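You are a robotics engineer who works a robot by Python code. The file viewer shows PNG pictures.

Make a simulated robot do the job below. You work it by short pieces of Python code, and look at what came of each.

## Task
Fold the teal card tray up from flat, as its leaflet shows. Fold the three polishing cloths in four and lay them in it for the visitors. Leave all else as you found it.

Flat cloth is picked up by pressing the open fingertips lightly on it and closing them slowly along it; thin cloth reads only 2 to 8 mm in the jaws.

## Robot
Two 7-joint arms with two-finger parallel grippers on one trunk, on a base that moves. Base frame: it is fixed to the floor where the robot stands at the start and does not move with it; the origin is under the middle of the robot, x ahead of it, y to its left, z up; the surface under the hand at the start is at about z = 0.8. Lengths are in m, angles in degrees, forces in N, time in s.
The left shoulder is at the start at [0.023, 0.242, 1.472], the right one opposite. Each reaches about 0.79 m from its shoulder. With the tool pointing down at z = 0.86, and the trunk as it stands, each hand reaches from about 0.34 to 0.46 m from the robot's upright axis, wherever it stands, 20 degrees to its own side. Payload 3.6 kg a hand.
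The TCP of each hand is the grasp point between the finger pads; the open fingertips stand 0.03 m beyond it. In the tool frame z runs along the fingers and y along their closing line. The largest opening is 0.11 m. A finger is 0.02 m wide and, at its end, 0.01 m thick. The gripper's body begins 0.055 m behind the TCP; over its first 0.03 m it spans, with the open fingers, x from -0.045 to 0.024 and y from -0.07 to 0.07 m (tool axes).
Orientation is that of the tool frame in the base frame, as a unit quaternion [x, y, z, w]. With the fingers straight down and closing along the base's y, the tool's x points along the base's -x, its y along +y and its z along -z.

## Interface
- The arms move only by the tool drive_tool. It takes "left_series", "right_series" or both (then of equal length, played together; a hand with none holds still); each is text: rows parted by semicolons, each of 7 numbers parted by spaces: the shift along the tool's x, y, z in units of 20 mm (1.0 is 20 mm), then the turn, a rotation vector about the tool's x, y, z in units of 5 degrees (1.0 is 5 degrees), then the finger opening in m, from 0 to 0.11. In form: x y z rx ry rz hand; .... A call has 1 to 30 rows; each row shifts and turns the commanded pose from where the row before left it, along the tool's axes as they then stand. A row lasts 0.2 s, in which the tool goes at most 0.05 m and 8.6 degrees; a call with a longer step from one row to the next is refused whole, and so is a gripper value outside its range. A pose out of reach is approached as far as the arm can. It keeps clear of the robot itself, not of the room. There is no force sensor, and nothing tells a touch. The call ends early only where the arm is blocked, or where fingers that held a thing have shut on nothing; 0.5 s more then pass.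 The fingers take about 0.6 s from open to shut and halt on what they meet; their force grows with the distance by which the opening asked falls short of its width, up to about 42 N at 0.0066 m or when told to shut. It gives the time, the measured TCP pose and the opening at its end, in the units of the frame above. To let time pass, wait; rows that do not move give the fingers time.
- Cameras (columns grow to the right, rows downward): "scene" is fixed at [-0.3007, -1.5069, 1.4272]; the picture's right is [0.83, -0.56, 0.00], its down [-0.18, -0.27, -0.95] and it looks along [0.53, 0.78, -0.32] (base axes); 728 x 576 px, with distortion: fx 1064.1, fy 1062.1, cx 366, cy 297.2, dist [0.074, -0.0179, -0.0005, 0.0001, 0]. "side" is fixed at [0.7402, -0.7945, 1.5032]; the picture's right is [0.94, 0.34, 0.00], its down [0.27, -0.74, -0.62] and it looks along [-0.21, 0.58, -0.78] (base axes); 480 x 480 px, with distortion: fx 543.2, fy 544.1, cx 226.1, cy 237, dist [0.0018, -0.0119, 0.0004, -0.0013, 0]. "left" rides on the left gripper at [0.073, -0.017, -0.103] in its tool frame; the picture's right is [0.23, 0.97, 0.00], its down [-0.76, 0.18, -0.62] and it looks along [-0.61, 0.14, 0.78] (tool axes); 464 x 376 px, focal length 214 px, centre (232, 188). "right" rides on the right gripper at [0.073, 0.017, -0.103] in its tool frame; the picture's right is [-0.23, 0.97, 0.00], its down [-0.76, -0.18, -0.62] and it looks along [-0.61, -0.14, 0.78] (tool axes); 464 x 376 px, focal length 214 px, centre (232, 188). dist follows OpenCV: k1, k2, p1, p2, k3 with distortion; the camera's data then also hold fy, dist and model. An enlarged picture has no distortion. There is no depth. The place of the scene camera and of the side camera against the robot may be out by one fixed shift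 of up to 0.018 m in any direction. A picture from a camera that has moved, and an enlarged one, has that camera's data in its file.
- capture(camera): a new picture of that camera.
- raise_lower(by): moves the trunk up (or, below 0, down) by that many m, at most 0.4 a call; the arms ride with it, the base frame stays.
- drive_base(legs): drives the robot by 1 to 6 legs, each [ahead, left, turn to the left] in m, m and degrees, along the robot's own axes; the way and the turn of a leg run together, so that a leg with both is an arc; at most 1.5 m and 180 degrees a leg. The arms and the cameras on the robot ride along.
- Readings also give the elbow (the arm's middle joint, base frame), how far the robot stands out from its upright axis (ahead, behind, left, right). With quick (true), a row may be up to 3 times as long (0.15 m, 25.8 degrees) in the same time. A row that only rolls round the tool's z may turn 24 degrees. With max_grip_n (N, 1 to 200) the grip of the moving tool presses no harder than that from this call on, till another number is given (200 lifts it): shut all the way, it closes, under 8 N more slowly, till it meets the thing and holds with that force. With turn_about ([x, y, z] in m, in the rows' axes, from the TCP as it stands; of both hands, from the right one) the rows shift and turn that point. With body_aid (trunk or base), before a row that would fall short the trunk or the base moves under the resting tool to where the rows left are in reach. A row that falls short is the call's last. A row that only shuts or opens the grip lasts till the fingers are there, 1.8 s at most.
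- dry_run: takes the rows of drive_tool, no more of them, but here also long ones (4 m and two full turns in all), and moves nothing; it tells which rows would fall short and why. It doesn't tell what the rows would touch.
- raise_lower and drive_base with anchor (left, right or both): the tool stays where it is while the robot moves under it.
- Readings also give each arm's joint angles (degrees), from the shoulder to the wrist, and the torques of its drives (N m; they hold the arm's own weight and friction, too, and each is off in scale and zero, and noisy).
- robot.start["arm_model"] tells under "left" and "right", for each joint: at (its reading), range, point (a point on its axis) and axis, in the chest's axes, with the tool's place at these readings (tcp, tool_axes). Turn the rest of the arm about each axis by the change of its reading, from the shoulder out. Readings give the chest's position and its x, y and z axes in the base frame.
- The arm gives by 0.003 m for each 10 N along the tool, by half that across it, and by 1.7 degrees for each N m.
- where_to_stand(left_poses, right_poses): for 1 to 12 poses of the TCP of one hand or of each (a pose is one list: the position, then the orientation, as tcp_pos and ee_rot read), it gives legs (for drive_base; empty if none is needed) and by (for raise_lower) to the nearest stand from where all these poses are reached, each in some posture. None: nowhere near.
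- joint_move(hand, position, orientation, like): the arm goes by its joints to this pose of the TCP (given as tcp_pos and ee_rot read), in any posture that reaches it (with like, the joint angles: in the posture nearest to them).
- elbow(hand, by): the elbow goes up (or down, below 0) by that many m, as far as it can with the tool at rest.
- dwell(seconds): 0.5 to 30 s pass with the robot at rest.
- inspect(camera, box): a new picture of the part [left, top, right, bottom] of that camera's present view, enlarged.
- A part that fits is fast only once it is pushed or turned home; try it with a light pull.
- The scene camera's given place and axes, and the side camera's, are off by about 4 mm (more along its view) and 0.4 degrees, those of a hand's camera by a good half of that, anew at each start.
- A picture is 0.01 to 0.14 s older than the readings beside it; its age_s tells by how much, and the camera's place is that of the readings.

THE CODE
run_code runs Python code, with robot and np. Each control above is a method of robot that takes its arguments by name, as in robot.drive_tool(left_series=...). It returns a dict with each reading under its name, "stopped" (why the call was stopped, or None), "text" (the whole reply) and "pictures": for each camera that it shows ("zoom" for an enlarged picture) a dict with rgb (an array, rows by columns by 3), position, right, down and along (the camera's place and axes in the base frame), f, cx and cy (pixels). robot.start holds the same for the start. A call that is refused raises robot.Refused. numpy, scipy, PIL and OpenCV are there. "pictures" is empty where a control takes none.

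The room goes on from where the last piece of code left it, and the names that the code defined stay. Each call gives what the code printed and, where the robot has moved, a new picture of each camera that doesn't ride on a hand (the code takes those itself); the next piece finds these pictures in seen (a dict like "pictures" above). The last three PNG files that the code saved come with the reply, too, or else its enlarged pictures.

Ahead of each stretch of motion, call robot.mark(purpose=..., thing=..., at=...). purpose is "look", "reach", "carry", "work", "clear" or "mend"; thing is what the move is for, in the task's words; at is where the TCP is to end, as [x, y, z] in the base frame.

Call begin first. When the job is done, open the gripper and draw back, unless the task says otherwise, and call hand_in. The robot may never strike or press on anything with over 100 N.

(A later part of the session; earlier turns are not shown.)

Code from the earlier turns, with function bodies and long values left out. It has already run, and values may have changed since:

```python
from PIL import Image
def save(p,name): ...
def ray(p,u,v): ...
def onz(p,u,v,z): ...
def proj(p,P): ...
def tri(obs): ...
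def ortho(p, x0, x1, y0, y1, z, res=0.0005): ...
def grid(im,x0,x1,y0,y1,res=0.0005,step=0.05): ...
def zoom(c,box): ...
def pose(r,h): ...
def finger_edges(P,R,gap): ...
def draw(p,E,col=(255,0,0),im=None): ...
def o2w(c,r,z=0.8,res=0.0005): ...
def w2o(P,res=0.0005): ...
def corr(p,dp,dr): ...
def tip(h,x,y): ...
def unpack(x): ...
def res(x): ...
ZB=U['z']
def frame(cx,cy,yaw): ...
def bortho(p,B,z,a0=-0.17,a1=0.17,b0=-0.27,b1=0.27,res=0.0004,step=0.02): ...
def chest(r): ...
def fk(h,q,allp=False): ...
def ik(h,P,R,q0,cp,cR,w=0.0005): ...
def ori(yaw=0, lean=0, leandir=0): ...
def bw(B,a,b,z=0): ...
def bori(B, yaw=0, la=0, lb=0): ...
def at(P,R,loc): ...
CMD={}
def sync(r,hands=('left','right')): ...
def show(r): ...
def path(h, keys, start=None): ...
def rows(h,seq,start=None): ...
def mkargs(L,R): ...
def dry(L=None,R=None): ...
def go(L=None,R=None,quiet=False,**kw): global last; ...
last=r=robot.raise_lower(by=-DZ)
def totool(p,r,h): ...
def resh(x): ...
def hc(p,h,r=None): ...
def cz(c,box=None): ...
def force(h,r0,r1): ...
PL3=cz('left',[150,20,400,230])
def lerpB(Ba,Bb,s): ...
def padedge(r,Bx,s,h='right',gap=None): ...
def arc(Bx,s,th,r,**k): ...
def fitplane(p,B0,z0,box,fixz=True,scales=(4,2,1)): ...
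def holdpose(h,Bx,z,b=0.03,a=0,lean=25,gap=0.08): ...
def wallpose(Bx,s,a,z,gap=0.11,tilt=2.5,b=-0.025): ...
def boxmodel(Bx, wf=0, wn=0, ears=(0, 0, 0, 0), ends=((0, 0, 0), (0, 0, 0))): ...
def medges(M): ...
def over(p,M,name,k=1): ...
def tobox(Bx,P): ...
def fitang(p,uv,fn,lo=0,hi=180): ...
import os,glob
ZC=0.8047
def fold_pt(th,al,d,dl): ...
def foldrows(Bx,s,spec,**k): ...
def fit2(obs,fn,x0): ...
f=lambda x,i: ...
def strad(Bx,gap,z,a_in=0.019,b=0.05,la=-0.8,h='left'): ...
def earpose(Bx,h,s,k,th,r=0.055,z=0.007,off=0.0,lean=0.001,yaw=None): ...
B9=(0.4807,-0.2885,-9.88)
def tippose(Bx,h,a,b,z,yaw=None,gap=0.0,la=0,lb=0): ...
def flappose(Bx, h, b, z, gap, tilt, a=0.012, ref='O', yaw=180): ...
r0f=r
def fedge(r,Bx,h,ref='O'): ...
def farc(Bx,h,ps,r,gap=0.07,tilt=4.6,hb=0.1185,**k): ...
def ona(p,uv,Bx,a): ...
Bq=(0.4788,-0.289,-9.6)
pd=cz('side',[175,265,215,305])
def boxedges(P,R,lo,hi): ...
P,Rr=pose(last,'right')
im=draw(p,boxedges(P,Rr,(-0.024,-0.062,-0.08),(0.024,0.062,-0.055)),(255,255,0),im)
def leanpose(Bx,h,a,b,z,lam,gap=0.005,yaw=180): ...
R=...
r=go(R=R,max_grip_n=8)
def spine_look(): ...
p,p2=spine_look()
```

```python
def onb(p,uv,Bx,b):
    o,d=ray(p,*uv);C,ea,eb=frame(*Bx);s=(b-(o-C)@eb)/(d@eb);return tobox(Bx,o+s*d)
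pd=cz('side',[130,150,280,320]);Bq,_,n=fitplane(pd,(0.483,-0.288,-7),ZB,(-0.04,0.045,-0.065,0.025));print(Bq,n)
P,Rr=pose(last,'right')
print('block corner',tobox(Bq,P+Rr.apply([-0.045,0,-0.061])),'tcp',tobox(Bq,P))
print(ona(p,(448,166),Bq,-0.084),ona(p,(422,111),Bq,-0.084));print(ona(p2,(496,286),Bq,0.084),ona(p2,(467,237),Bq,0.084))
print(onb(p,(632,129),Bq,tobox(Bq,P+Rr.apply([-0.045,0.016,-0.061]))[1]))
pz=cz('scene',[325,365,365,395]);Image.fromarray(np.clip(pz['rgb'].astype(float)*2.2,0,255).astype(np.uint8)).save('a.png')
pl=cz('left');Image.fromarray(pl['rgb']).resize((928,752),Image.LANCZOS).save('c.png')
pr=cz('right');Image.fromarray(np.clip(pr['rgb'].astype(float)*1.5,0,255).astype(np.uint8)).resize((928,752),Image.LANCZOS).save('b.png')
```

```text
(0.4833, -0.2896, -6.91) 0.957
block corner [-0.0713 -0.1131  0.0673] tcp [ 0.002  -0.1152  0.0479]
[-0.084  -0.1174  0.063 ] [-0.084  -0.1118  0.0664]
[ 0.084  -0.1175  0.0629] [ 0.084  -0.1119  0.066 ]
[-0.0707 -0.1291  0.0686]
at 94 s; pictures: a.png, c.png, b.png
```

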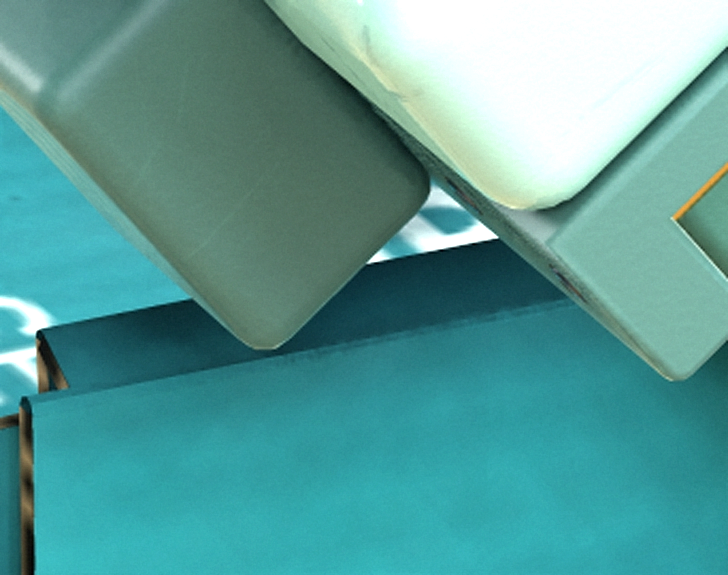

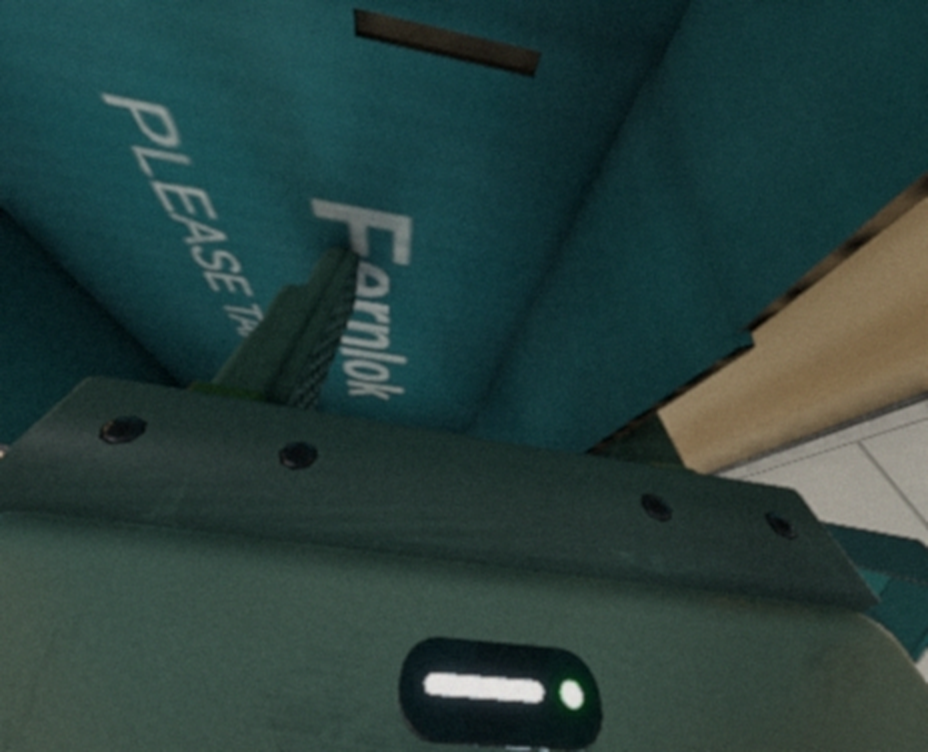

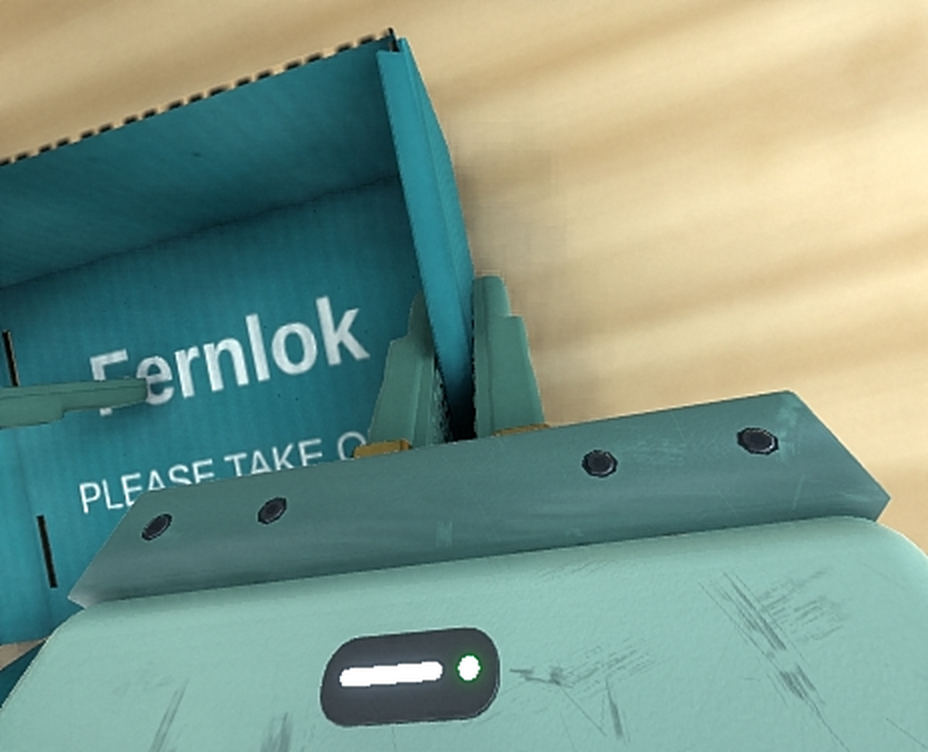

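```python
B11=(0.4836,-0.2899,-7.1)
R=[leanpose(B11,'right',0.003,0.1145,z,38) for z in(0.031,0.027,0.024,0.024)]
robot.mark(purpose='work',thing='inner wall at the right end of the tray',at=list(R[-1][0]))
r=go(R=R,max_grip_n=8)
P,Rr=pose(r,'right');print(tobox(B11,P),'block',tobox(B11,P+Rr.apply([-0.045,0,-0.061])),force('right',r0f,r))
p,p2=spine_look()
```

```text
t 94.7 stopped stopped in row 4 (right hand): the arm was blocked; the commanded pose is now the measured one base [0.0592, -0.2703, -3.7] chest z 1.281
left [ 0.5503 -0.2436  0.8362] err mm [5.6 0.7 7.1] deg [-0.1  0.9  0.1] gap 0.0671 q [40.3, 11.2, -43.9, 66.7, 81.6, -92.3, -38.6] tq [11.74, -1.09, 3.04, 4.49, 0.36, 0.03, 0.01]
right [ 0.4746 -0.4039  0.8489] err mm [ 2.2 -0.  20.2] deg [-0.4  0.   0.1] gap 0.0089 q [-0.5, 0.1, -27.0, 106.5, 134.9, 82.0, 7.8] tq [5.36, -3.11, -0.36, 6.21, -0.3, -0.55, 0.19]
t: 94.7
left_tcp_pos: [0.5503, -0.2436, 0.8362]
left_ee_rot: [0.747, 0.628, -0.166, 0.142]
left_finger_gap: 0.0671
left_joint angles: [40.3, 11.2, -43.9, 66.7, 81.6, -92.3, -38.6]
left_joint torques: [11.74, -1.09, 3.04, 4.49, 0.36, 0.03, 0.01]
left_elbow: [0.3241, -0.0041, 1.041]
right_tcp_pos: [0.4746, -0.4039, 0.8489]
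right_ee_rot: [0.944, -0.057, 0.325, 0.023]
right_finger_gap: 0.0089
right_joint angles: [-0.5, 0.1, -27.0, 106.5, 134.9, 82.0, 7.8]
right_joint torques: [5.36, -3.11, -0.36, 6.21, -0.3, -0.55, 0.19]
right_elbow: [0.0941, -0.502, 0.9669]
right joints allow a turn about the tool's z of: [10.0, -250.0]
trunk travel left (down, up): [-0.395, 0.368]
robot x, y, heading: [0.0592, -0.2703, -3.7]
stands out: [0.55, 0.3, 0.36, 0.3]
chest position: [0.0886, -0.272, 1.281]
chest axes: [[0.9951, -0.0621, -0.0764], [0.0623, 0.9981, 0.0], [0.0762, -0.0047, 0.9971]]
stopped in row 4 (right hand): the arm was blocked; the commanded pose is now the measured one
[ 0.0052 -0.1142  0.0449] block [-0.0679 -0.1142  0.0652] [1.  2.2 0.1]
at 95 s; pictures: scene, side, b.png, c.png
```

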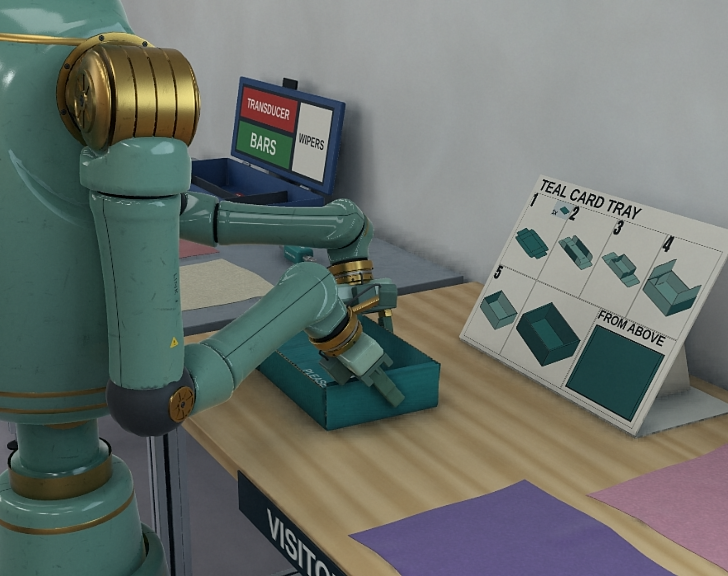

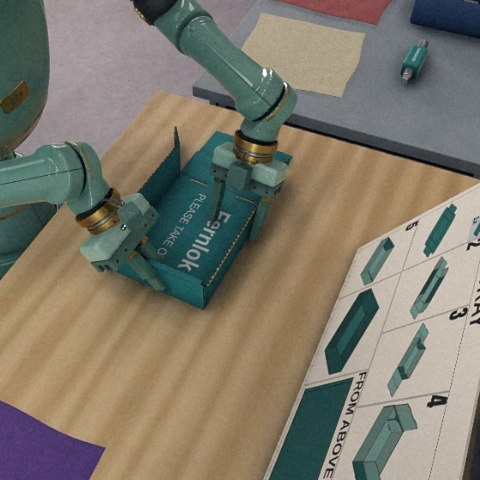

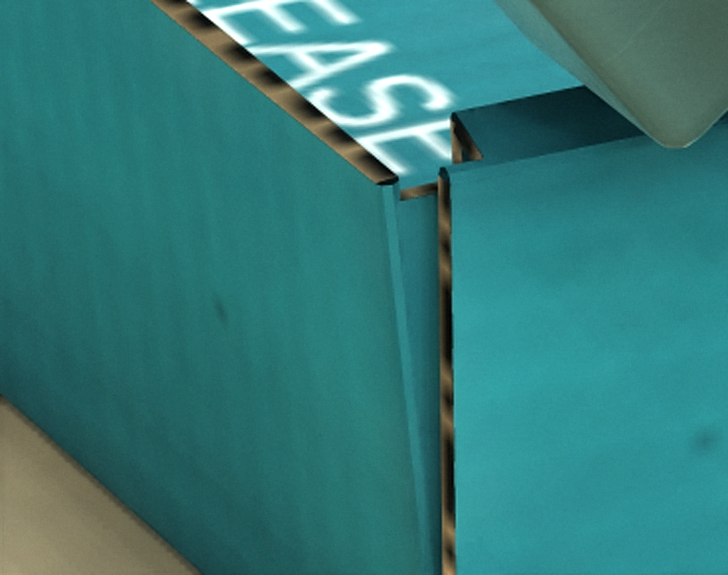

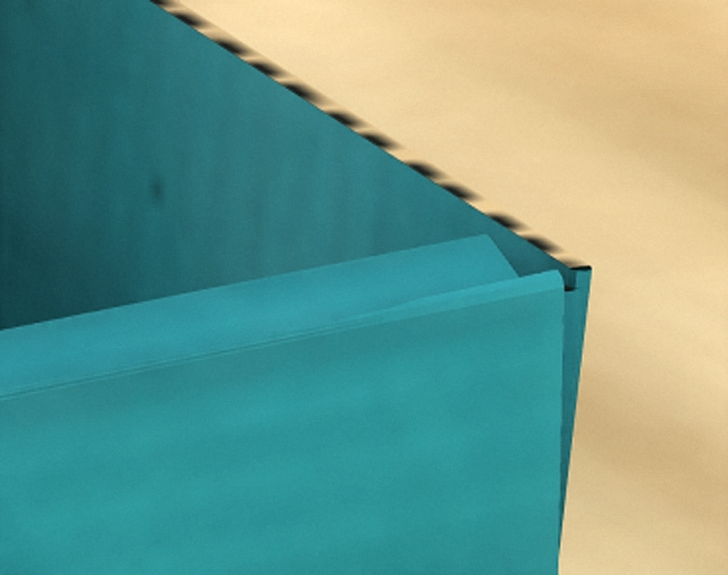

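```python
sync(r);CMD['left']=CMD['left'][:2]+(0.067,)
P,Rr,_=CMD['right']
R=[(P+[0,0,0.002],Rr,0.014),(P+[0,0,0.004],Rr,0.022),(P+[0,0,0.005],Rr,0.028)]
robot.mark(purpose='clear',thing='right end wall of the tray',at=list(R[-1][0]))
r=go(R=R)
p,p2=spine_look()
pr=cz('right');Image.fromarray(np.clip(pr['rgb'].astype(float)*1.5,0,255).astype(np.uint8)).resize((928,752),Image.LANCZOS).save('a.png')
```

```text
t 95.4 stopped None base [0.0591, -0.2703, -3.7] chest z 1.2815
left [ 0.549  -0.2441  0.836 ] err mm [-1.3 -0.5 -0.2] deg [-0.   0.1 -0.1] gap 0.0671 q [40.2, 11.1, -43.9, 66.6, 81.7, -92.3, -38.5] tq [13.8, -0.8, 3.9, 4.11, -0.08, 0.1, -0.03]
right [ 0.4739 -0.4038  0.8527] err mm [-0.7  0.1 -1.2] deg [ 0.3 -0.6 -0.1] gap 0.0282 q [-0.8, 0.0, -27.0, 107.2, 134.7, 81.8, 8.1] tq [5.29, -3.2, 0.31, 6.45, -0.74, -0.48, 0.07]
at 95 s; pictures: scene, side, b.png, c.png, a.png
```

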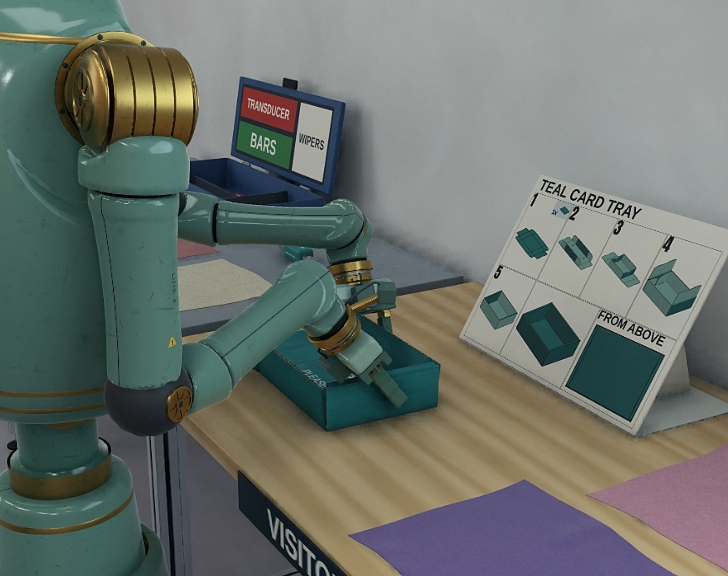

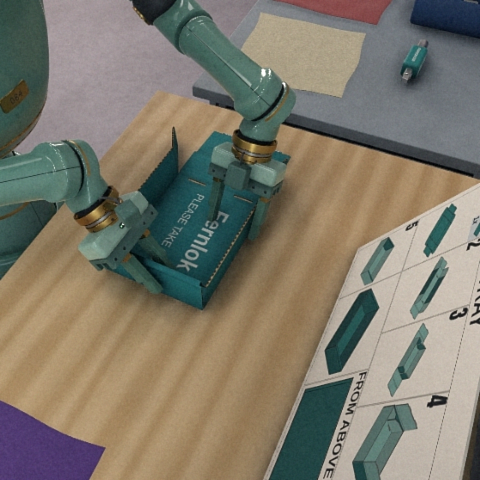

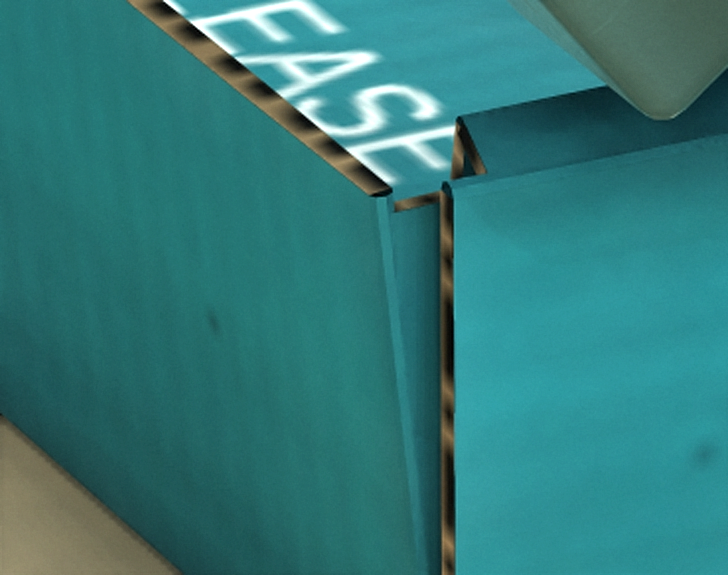

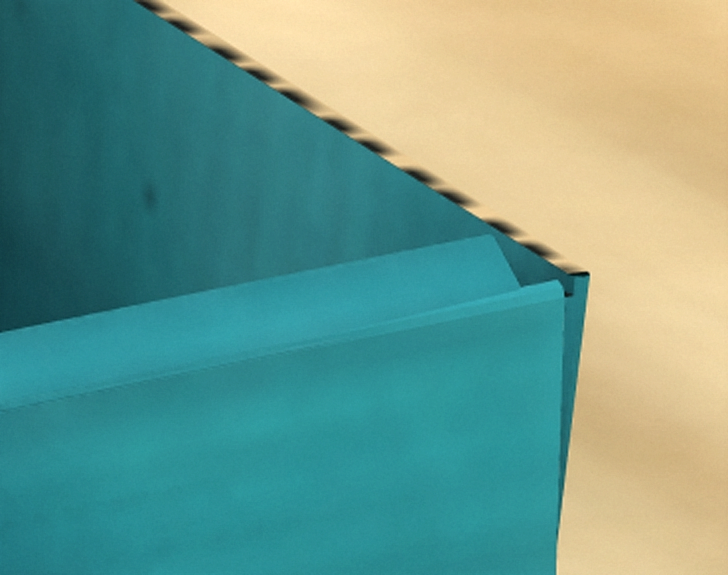

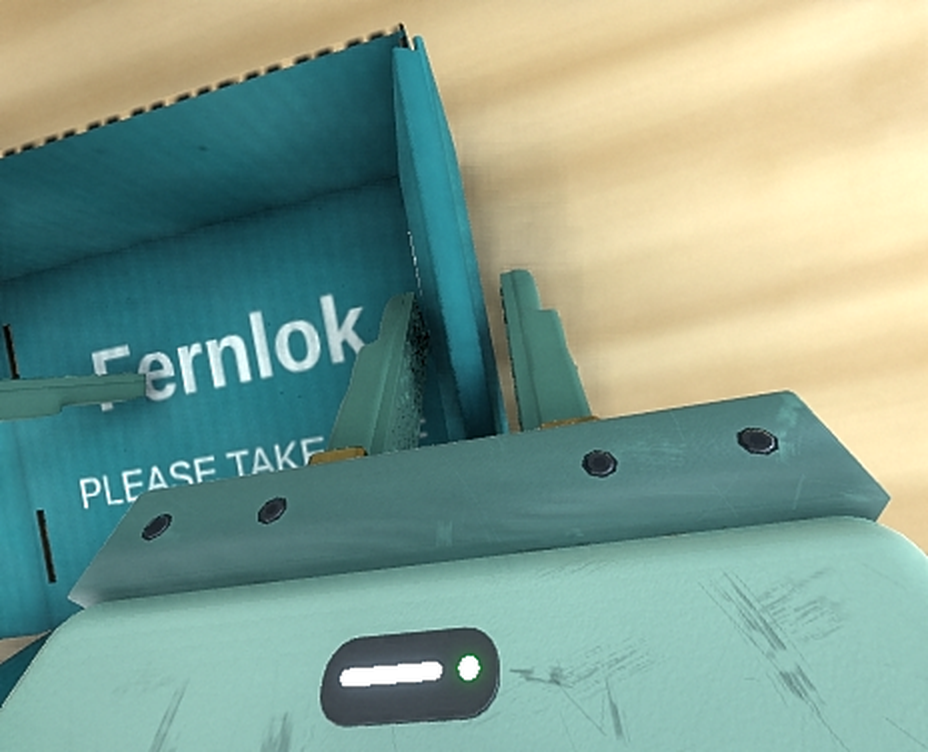

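```python
pd=cz('side',[130,150,280,320]);Bq,_,n=fitplane(pd,(0.485,-0.289,-6.5),ZB,(-0.04,0.045,-0.065,0.025));print(Bq,n)
pr=cz('right',[0,100,240,260]);Br,zr,n=fitplane(pr,Bq,ZC,(0.005,0.05,-0.07,0.025),False);print(Br,zr,n)
Image.fromarray(np.clip(bortho(pr,Br,zr,-0.1,0.1,-0.14,0.13,0.00025,0.01).astype(float)*1.5,0,255).astype(np.uint8)).save('a.png')
Image.fromarray(bortho(hc(PL3,'left') if False else PL3,(0.5675,-0.2379,-16.97),0.8045,0.02,0.075,0.095,0.13,0.00007,0.005)).save('b.png')
print(fedge(last,Br,'right','Ip'),fedge(last,Br,'right','O'))
```

```text
(0.4837, -0.2908, -6.13) 0.913
(0.486, -0.2932, -6.41) 0.8058 0.971
[0.0192 0.0962 0.0245] [0.0188 0.1268 0.0246]
at 95 s; pictures: a.png, b.png
```

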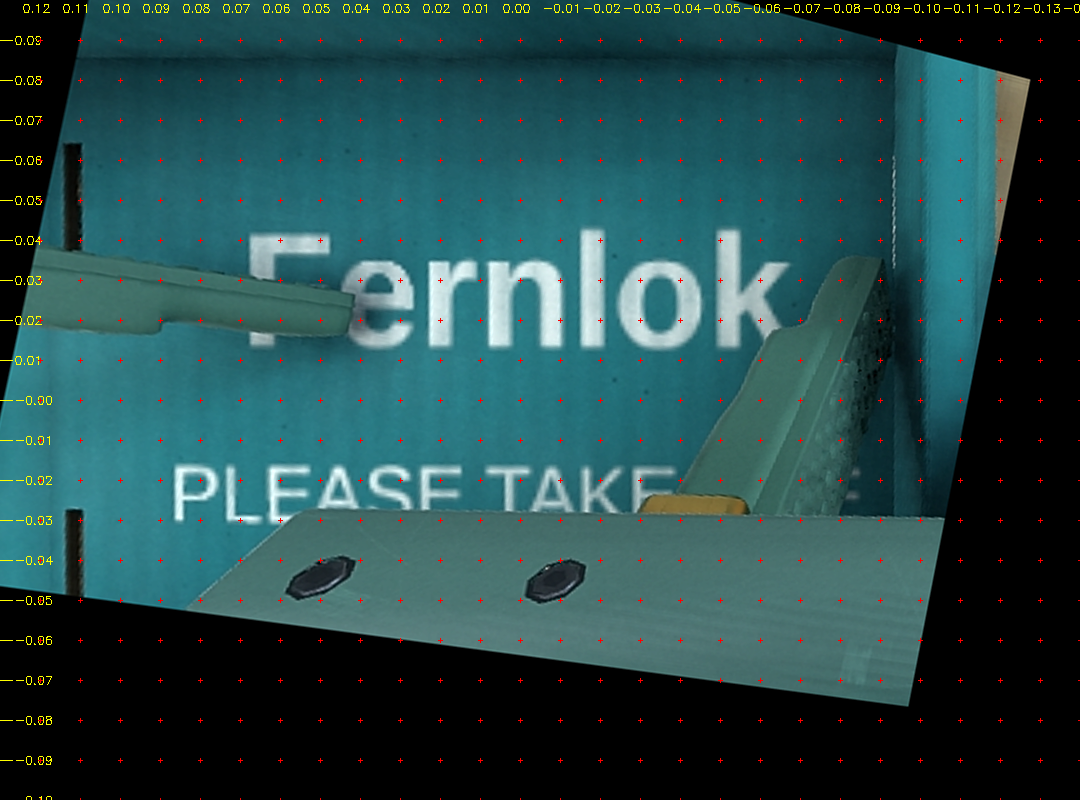

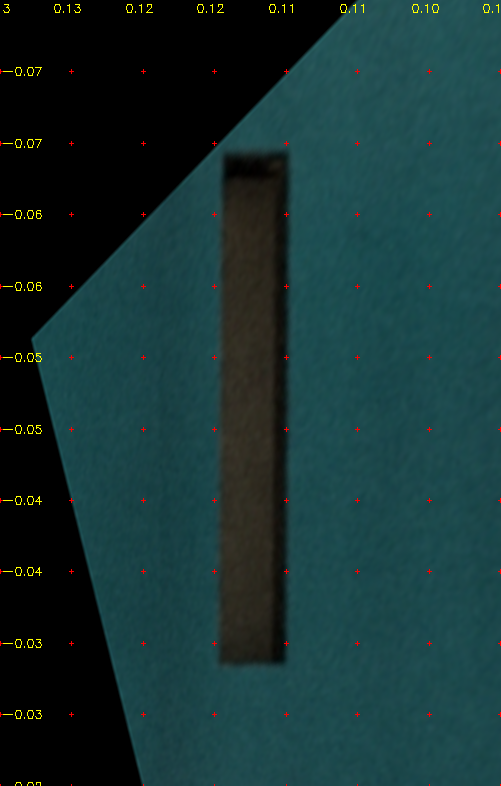

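```python
def leanpose(Bx,h,a,b,z,lam,gap=0.005,yaw=180,sig=0):
    k=1 if h=='left' else -1
    return bw(Bx,a,k*b,ZC+z),bori(Bx,yaw,-lam,-k*sig),gap
P0,R0,g0=CMD['left']
L=[(P0+[-0.001,0,-z],R0,g0) for z in(0.002,0.004,0.005)]
R=[leanpose(Br,'right',0.005,b,z,38,g,sig=s) for b,z,g,s in[(0.1125,0.049,0.022,2.5),(0.114,0.049,0.016,5),(0.115,0.0485,0.005,5),(0.115,0.0485,0.005,5),(0.115,0.048,0.005,5),(0.115,0.043,0.005,5),(0.115,0.037,0.005,5),(0.115,0.032,0.005,5)]]
robot.mark(purpose='mend',thing='inner wall at the right end of the tray',at=list(R[-1][0]))
r=go(L,R,max_grip_n=14)
P,Rr=pose(r,'right');print(tobox(Br,P),'block',tobox(Br,P+Rr.apply([-0.045,0,-0.061])),force('right',r0f,r))
p,p2=spine_look()
pr=cz('right',[130,0,310,230]);Image.fromarray(np.clip(pr['rgb'].astype(float)*1.5,0,255).astype(np.uint8)).resize((928,752),Image.LANCZOS).save('a.png')
```

```text
t 97.4 stopped None base [0.0592, -0.2704, -3.7] chest z 1.2822
left [ 0.5489 -0.2442  0.8355] err mm [-0.4 -0.6  4.3] deg [-0.3  0.4  0. ] gap 0.0667 q [40.4, 10.8, -43.7, 65.5, 81.9, -92.0, -39.2] tq [7.34, 1.08, 0.94, 1.88, -0.57, -0.87, -0.05]
right [ 0.4771 -0.4064  0.8487] err mm [-1.   1.6 12. ] deg [ 0.9  0.1 -0.1] gap 0.0115 q [0.9, -0.5, -27.7, 104.7, 131.6, 83.9, 5.9] tq [-4.12, 0.83, 0.69, -5.08, 0.84, 1.62, -0.23]
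[ 0.0038 -0.1135  0.0447] block [-0.0691 -0.1119  0.0653] [  8.1  -0.1 -29.4]
at 98 s; pictures: scene, side, b.png, c.png, a.png
```

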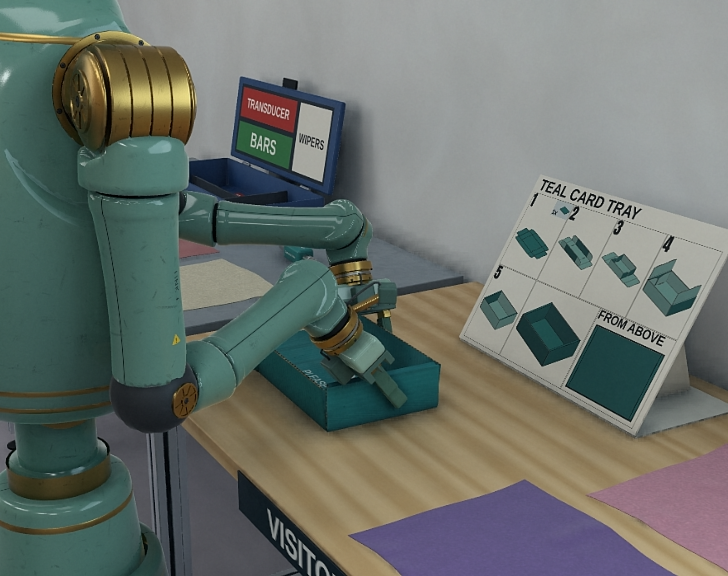

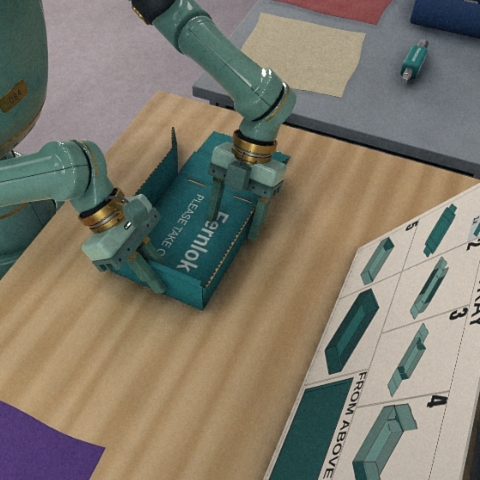

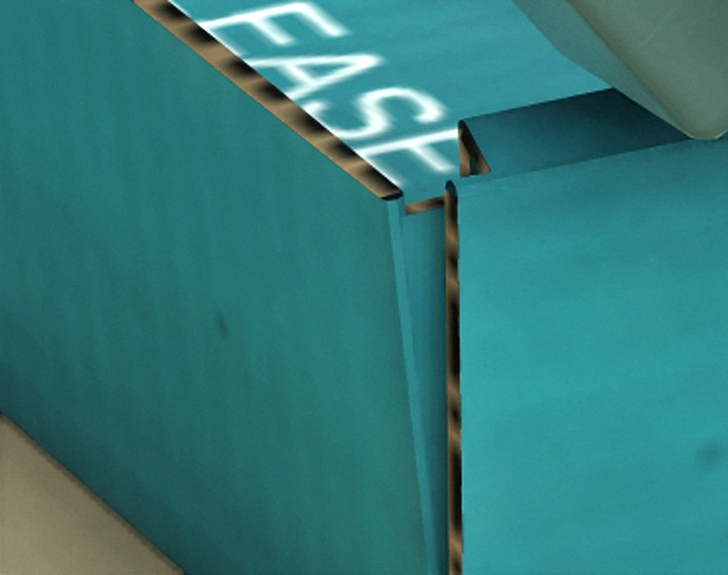

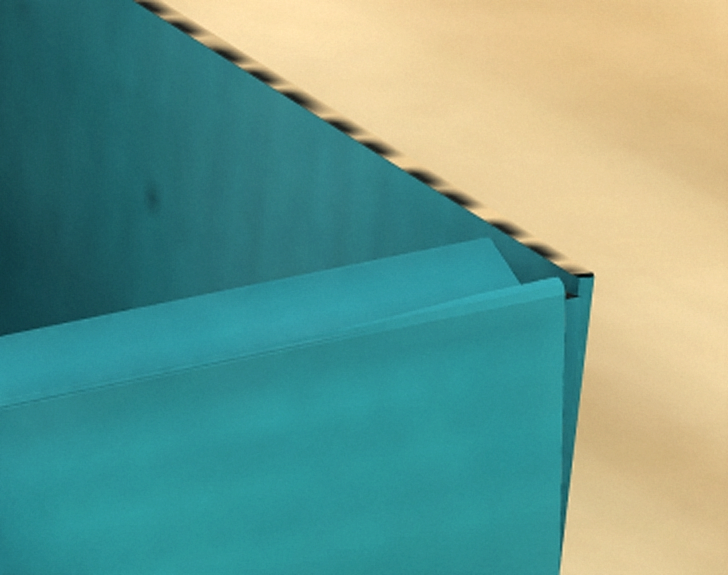

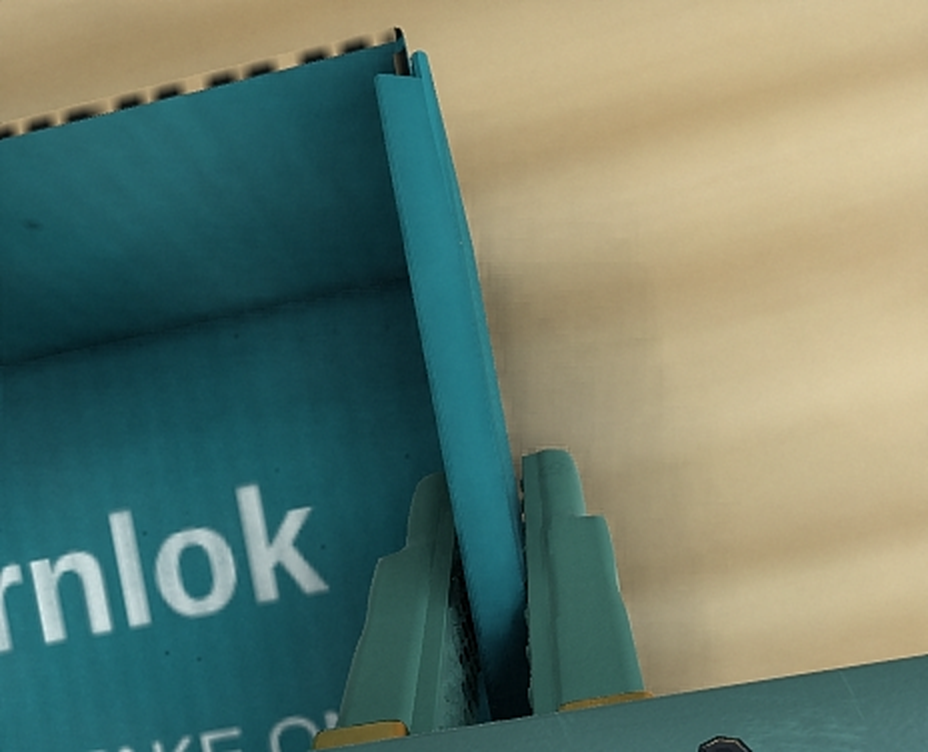

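```python
R=[leanpose(Br,'right',0.005,0.115,z,l,0.005,sig=5) for z,l in[(0.029,38),(0.027,38),(0.0265,38)]]
robot.mark(purpose='work',thing='inner wall at the right end of the tray',at=list(R[-1][0]))
r=go(R=R,max_grip_n=11)
P,Rr=pose(r,'right');print(tobox(Br,P),'block',tobox(Br,P+Rr.apply([-0.045,0,-0.061])),force('right',r0f,r))
p,p2=spine_look()
```

```text
t 98.8 stopped None base [0.0592, -0.2703, -3.7] chest z 1.2821
left [ 0.5488 -0.2442  0.8355] err mm [-0.5 -0.6  4.3] deg [-0.4  0.3  0. ] gap 0.0666 q [40.3, 10.8, -43.7, 65.6, 81.8, -91.9, -39.2] tq [7.45, 1.14, 1.1, 2.01, -0.55, -0.9, -0.04]
right [ 0.4766 -0.4065  0.8463] err mm [-1.5  1.5 15.1] deg [ 1.2  0.8 -0.3] gap 0.0115 q [1.1, -0.6, -27.4, 104.2, 131.9, 84.5, 5.7] tq [-5.88, 1.57, 0.33, -7.49, 1.07, 1.72, -0.3]
[ 0.0033 -0.1136  0.0423] block [-0.0693 -0.1119  0.0639] [ 11.8   0.1 -36.9]
at 100 s; pictures: scene, side, b.png, c.png
```

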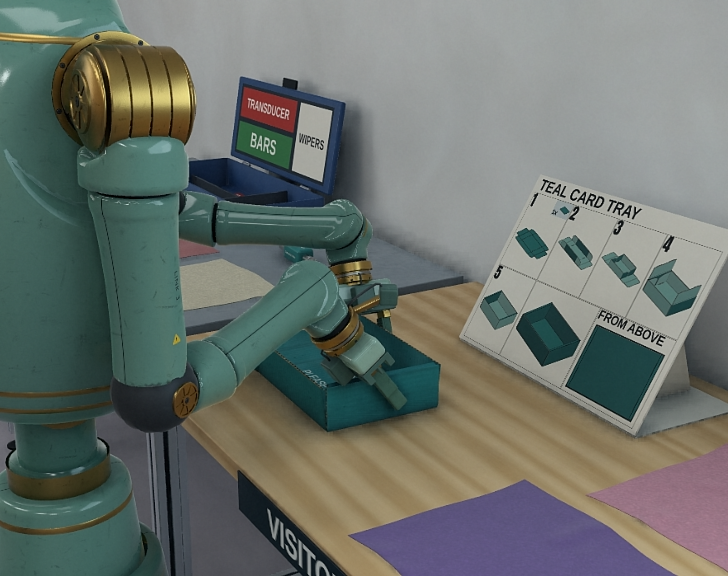

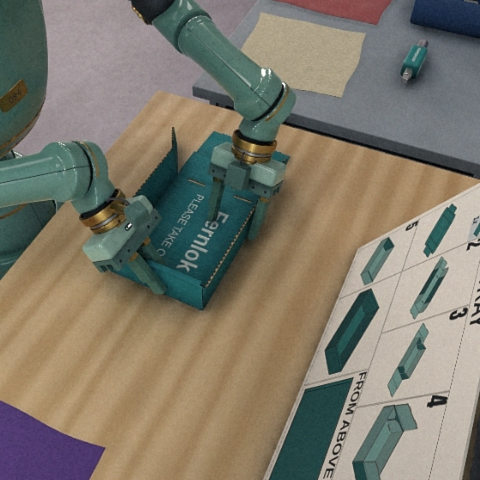

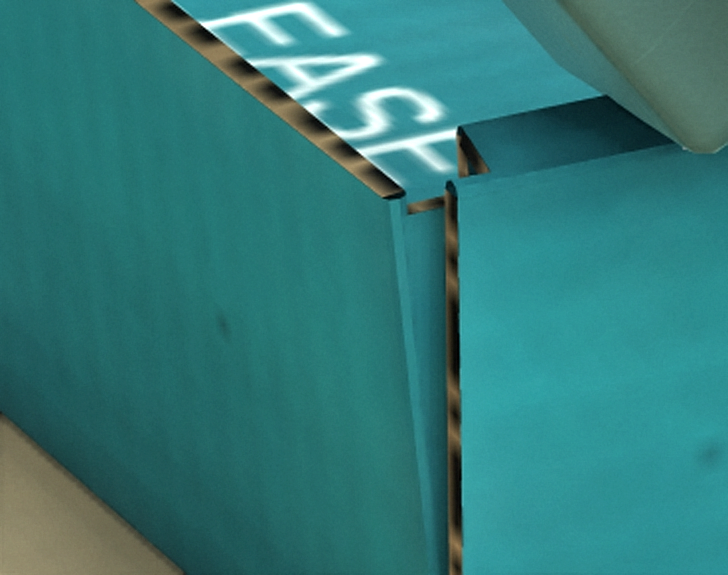

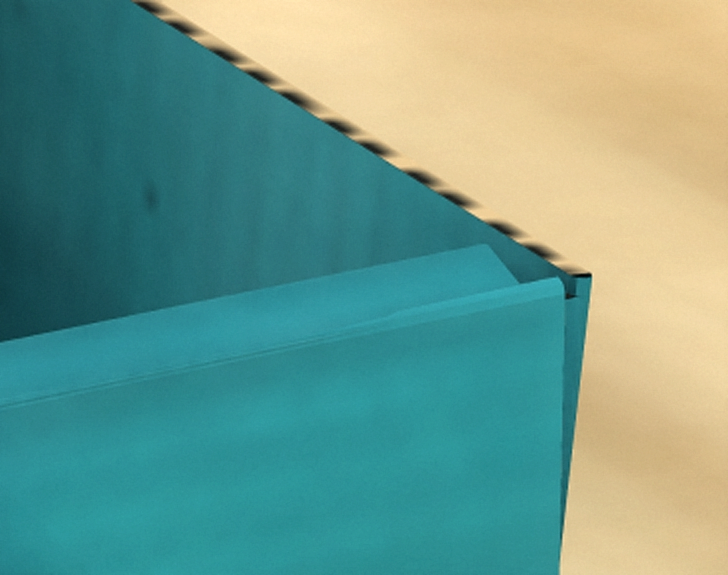

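```python
R=[leanpose(Br,'right',0.005,0.115,z,l,0.005,sig=5) for z,l in[(0.024,38),(0.0225,38),(0.022,38)]]
r=go(R=R,max_grip_n=10)
P,Rr=pose(r,'right');print(tobox(Br,P),'block',tobox(Br,P+Rr.apply([-0.045,0,-0.061])),force('right',r0f,r))
p,p2=spine_look()
pd=cz('side',[185,270,225,310]);Image.fromarray(np.clip(pd['rgb'].astype(float)*1.8,0,255).astype(np.uint8)).resize((720,720),Image.LANCZOS).save('a.png')
```

```text
t 101.8 stopped None base [0.0591, -0.2703, -3.7] chest z 1.2821
left [ 0.5485 -0.2441  0.8357] err mm [-0.8 -0.5  4.5] deg [-0.3 -0.   0.1] gap 0.0664 q [40.2, 10.9, -43.8, 65.7, 81.6, -91.7, -39.3] tq [7.74, 0.55, 0.96, 1.8, -0.37, -0.75, -0.1]
right [ 0.4765 -0.4064  0.8438] err mm [-1.6  1.6 17.1] deg [ 1.3  1.4 -0.4] gap 0.0118 q [1.4, -0.8, -27.3, 103.6, 132.1, 84.8, 5.5] tq [-7.69, 1.65, -0.55, -9.74, 1.63, 1.56, -0.38]
[ 0.0032 -0.1136  0.0398] block [-0.0692 -0.1117  0.0621] [ 17.1   2.3 -45. ]
at 102 s; pictures: scene, side, b.png, c.png, a.png
```

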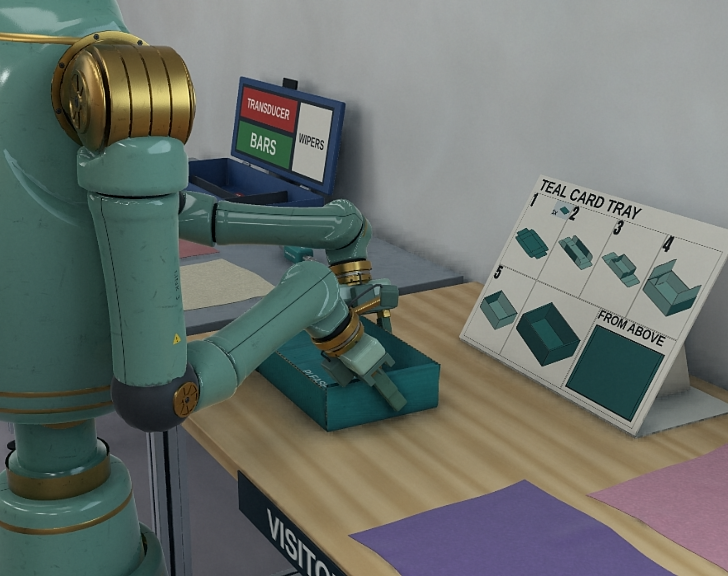

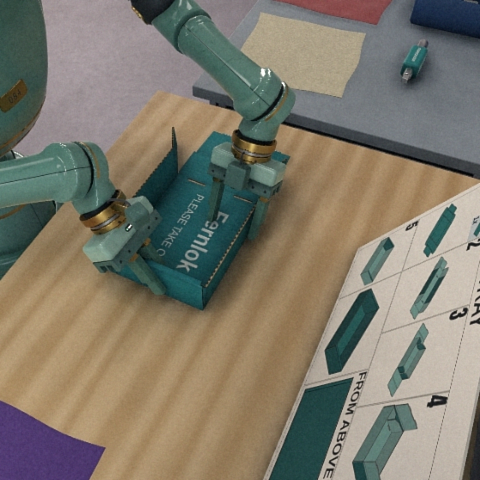

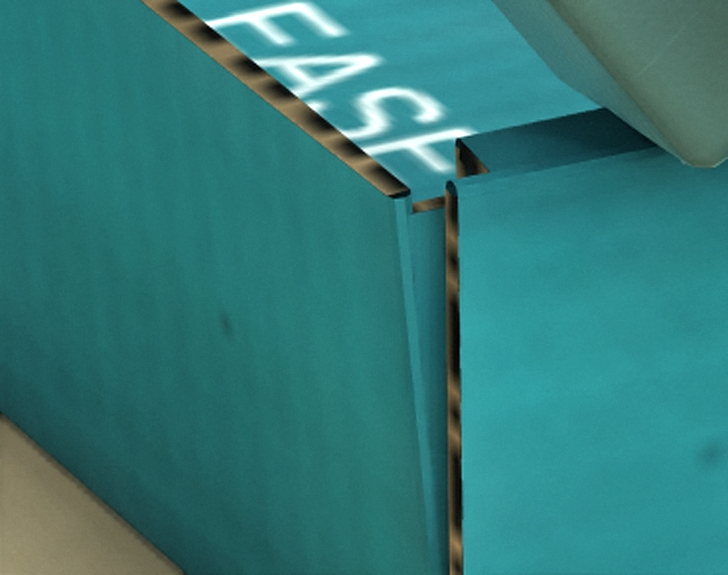

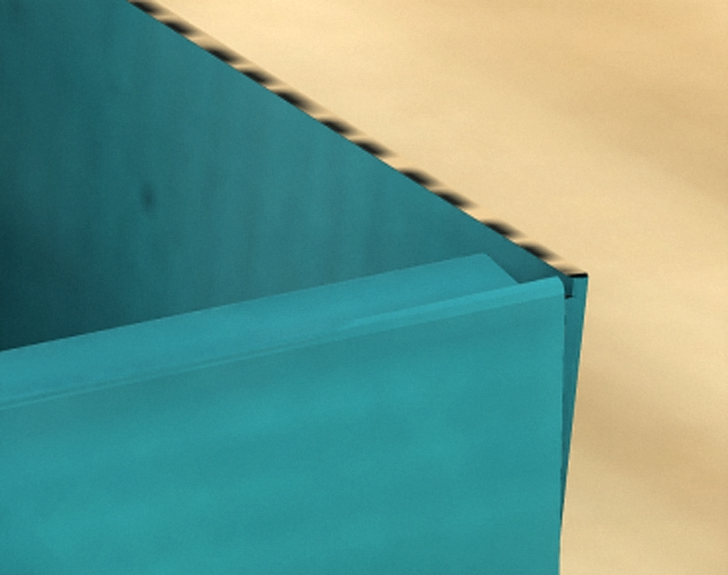

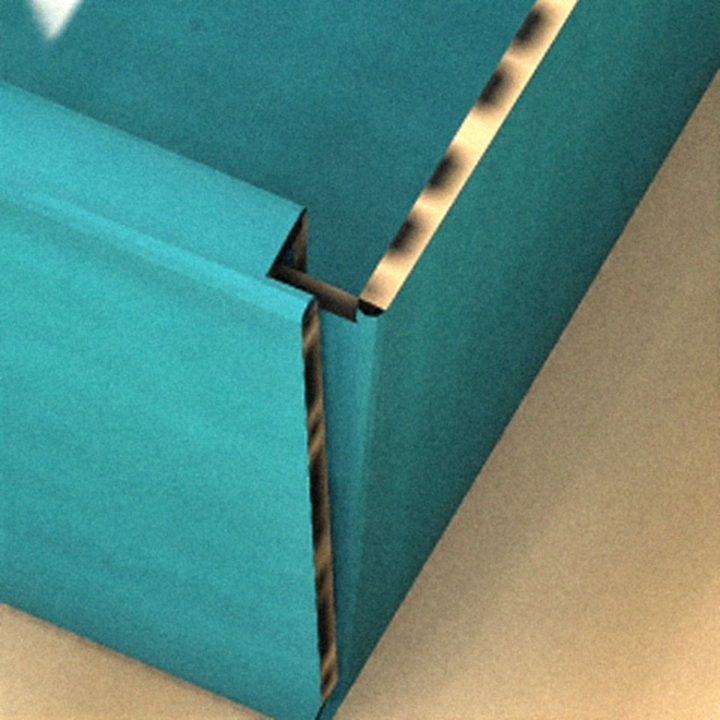

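```python
R=[leanpose(Br,'right',0.005,0.115,z,l,0.005,sig=5) for z,l in[(0.0205,38),(0.0197,38)]]
r=go(R=R,max_grip_n=10)
p,p2=spine_look();os.rename('b.png','a.png')
if r['stopped']: sync(r);CMD['left']=CMD['left'][:2]+(0.067,)
R=[leanpose(Br,'right',0.004,0.1137,z,38,g,sig=s) for z,g,s in[(0.03,0.005,5),(0.04,0.012,5),(0.048,0.02,4),(0.052,0.03,2)]]
robot.mark(purpose='clear',thing='right end wall of the tray',at=list(R[-1][0]))
r=go(R=R)
p,p2=spine_look()
pr=cz('right');Image.fromarray(np.clip(pr['rgb'].astype(float)*1.5,0,255).astype(np.uint8)).resize((928,752),Image.LANCZOS).save('c.png')
```

```text
t 103.0 stopped stopped in row 2 (right hand): the arm was blocked; the commanded pose is now the measured one base [0.0592, -0.2703, -3.7] chest z 1.281
left [ 0.5514 -0.2438  0.8365] err mm [ 2.1 -0.2  5.3] deg [-0.2  0.3  0. ] gap 0.0666 q [40.5, 11.0, -43.7, 66.0, 82.0, -92.3, -38.8] tq [11.56, -1.61, 2.71, 3.78, 0.27, -0.08, 0.05]
right [ 0.4787 -0.4063  0.8432] err mm [ 0.6  1.7 18.8] deg [ 2.4  3.4 -0.5] gap 0.0109 q [2.2, -0.8, -26.7, 103.8, 133.7, 87.3, 3.7] tq [5.62, -3.1, -0.95, 5.72, -0.83, -0.81, -0.14]
t: 103.0
left_tcp_pos: [0.5514, -0.2438, 0.8365]
left_ee_rot: [0.746, 0.628, -0.169, 0.142]
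left_finger_gap: 0.0666
left_joint angles: [40.5, 11.0, -43.7, 66.0, 82.0, -92.3, -38.8]
left_joint torques: [11.56, -1.61, 2.71, 3.78, 0.27, -0.08, 0.05]
left_elbow: [0.3249, -0.005, 1.0422]
right_tcp_pos: [0.4787, -0.4063, 0.8432]
right_ee_rot: [0.954, -0.048, 0.293, 0.042]
right_finger_gap: 0.0109
right_joint angles: [2.2, -0.8, -26.7, 103.8, 133.7, 87.3, 3.7]
right_joint torques: [5.62, -3.1, -0.95, 5.72, -0.83, -0.81, -0.14]
right_elbow: [0.1079, -0.4979, 0.9671]
right joints allow a turn about the tool's z of: [0.0, -240.0]
trunk travel left (down, up): [-0.395, 0.368]
robot x, y, heading: [0.0592, -0.2703, -3.7]
stands out: [0.56, 0.3, 0.36, 0.3]
chest position: [0.0882, -0.2722, 1.281]
chest axes: [[0.9952, -0.0622, -0.0759], [0.0624, 0.9981, 0.0], [0.0758, -0.0047, 0.9971]]
stopped in row 2 (right hand): the arm was blocked; the commanded pose is now the measured one
t 104.1 stopped None base [0.0591, -0.2703, -3.7] chest z 1.2818
left [ 0.551  -0.2439  0.8357] err mm [-0.4 -0.1 -0.8] deg [-0.  -0.2  0. ] gap 0.067 q [40.4, 11.0, -43.7, 65.9, 81.8, -92.1, -39.0] tq [12.45, -1.09, 3.52, 4.19, 0.12, 0.24, 0.02]
right [ 0.4764 -0.4068  0.8553] err mm [-0.9 -0.2 -1.4] deg [-0.9 -1.1 -0. ] gap 0.0296 q [-0.3, -0.2, -27.4, 106.9, 132.3, 82.6, 6.4] tq [5.23, -3.06, -0.3, 6.86, -0.42, -0.5, 0.14]
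at 104 s; pictures: scene, side, a.png, b.png, c.png
```

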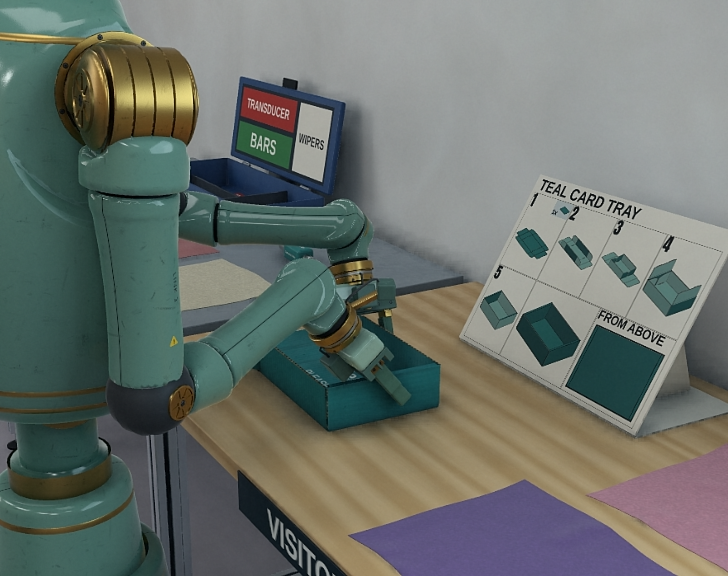

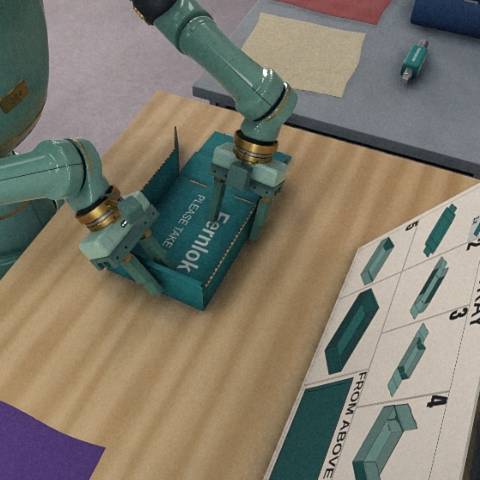

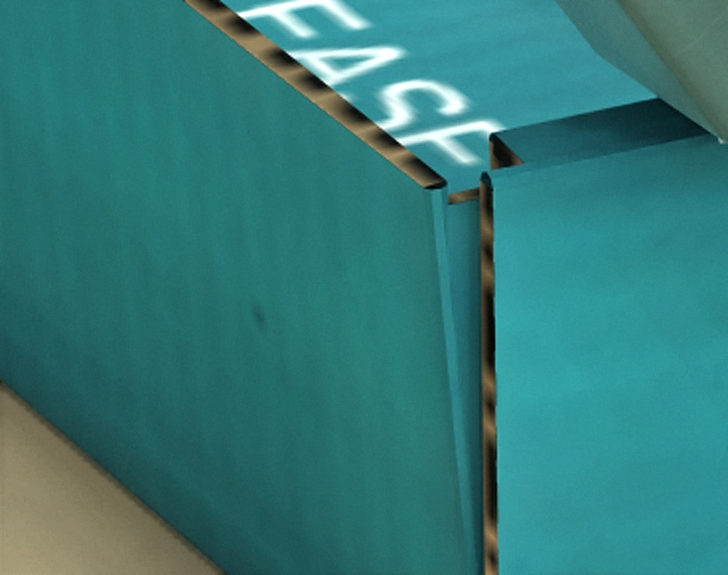

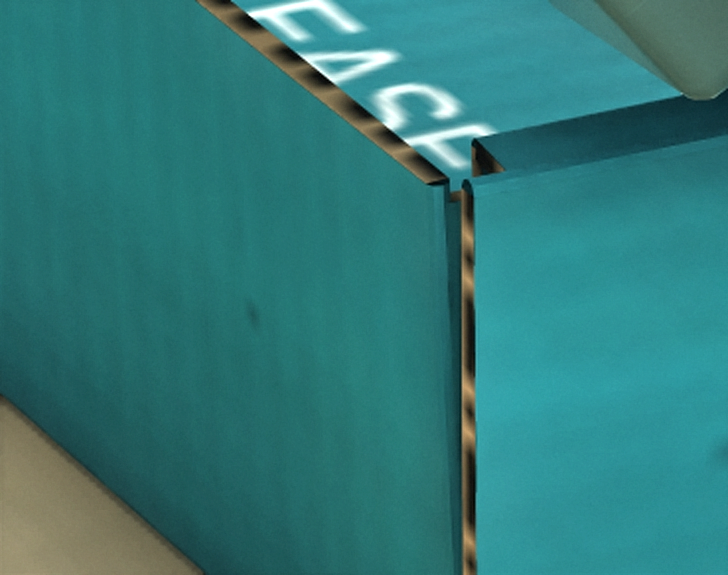

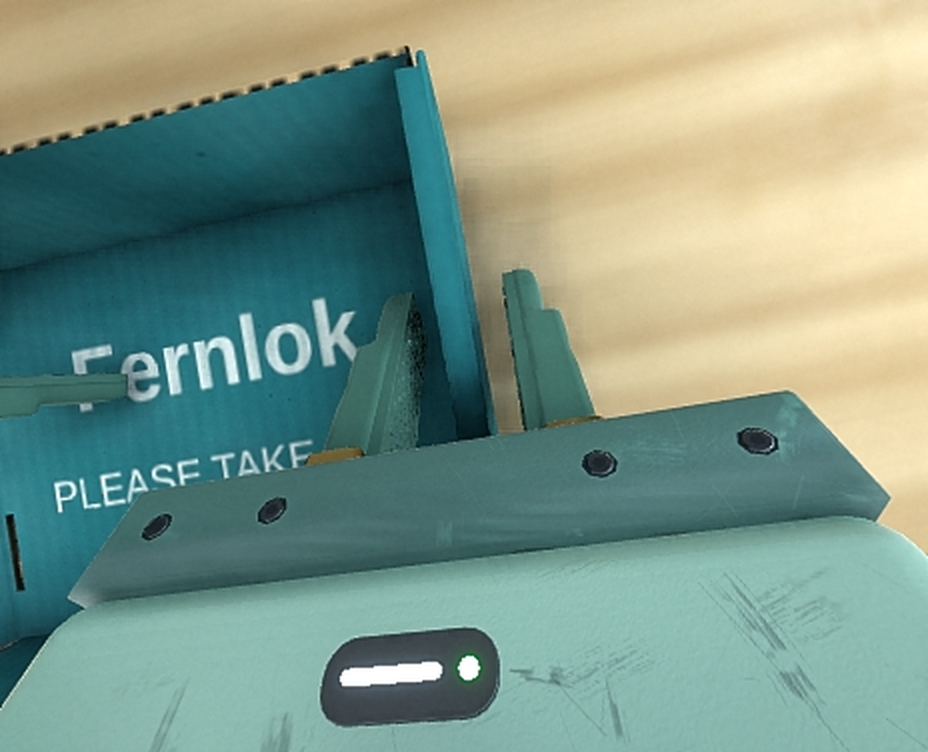

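```python
pd=cz('side',[130,150,280,320]);Bq,_,n=fitplane(pd,(0.487,-0.291,-6.0),ZB,(-0.04,0.045,-0.065,0.025));print(Bq,n)
pr=cz('right',[0,100,240,260]);Br,zr,n=fitplane(pr,Bq,ZC,(0.005,0.05,-0.07,0.025),False);print(Br,zr,n)
pl=cz('left',[130,0,330,210]);Bl,zl_,n=fitplane(pl,Bq,ZC,(-0.036,0.0,0.055,0.095),False);print(Bl,zl_,n)
over(cz('side',[100,90,320,320]),boxmodel(Bq,87,86,(0,90,-31,90),((0,0,0),(90,82,98))),'a.png',2)
print(tobox(Bq,pose(last,'left')[0]),tobox(Bq,pose(last,'right')[0]))
```

```text
(0.4855, -0.2918, -6.13) 0.913
(0.4878, -0.2943, -6.41) 0.8062 0.975
(0.4572, -0.3238, 63.76) 0.7086 0.266
[0.06   0.0546 0.0317] [ 0.0032 -0.1153  0.0513]
at 104 s; pictures: a.png
```

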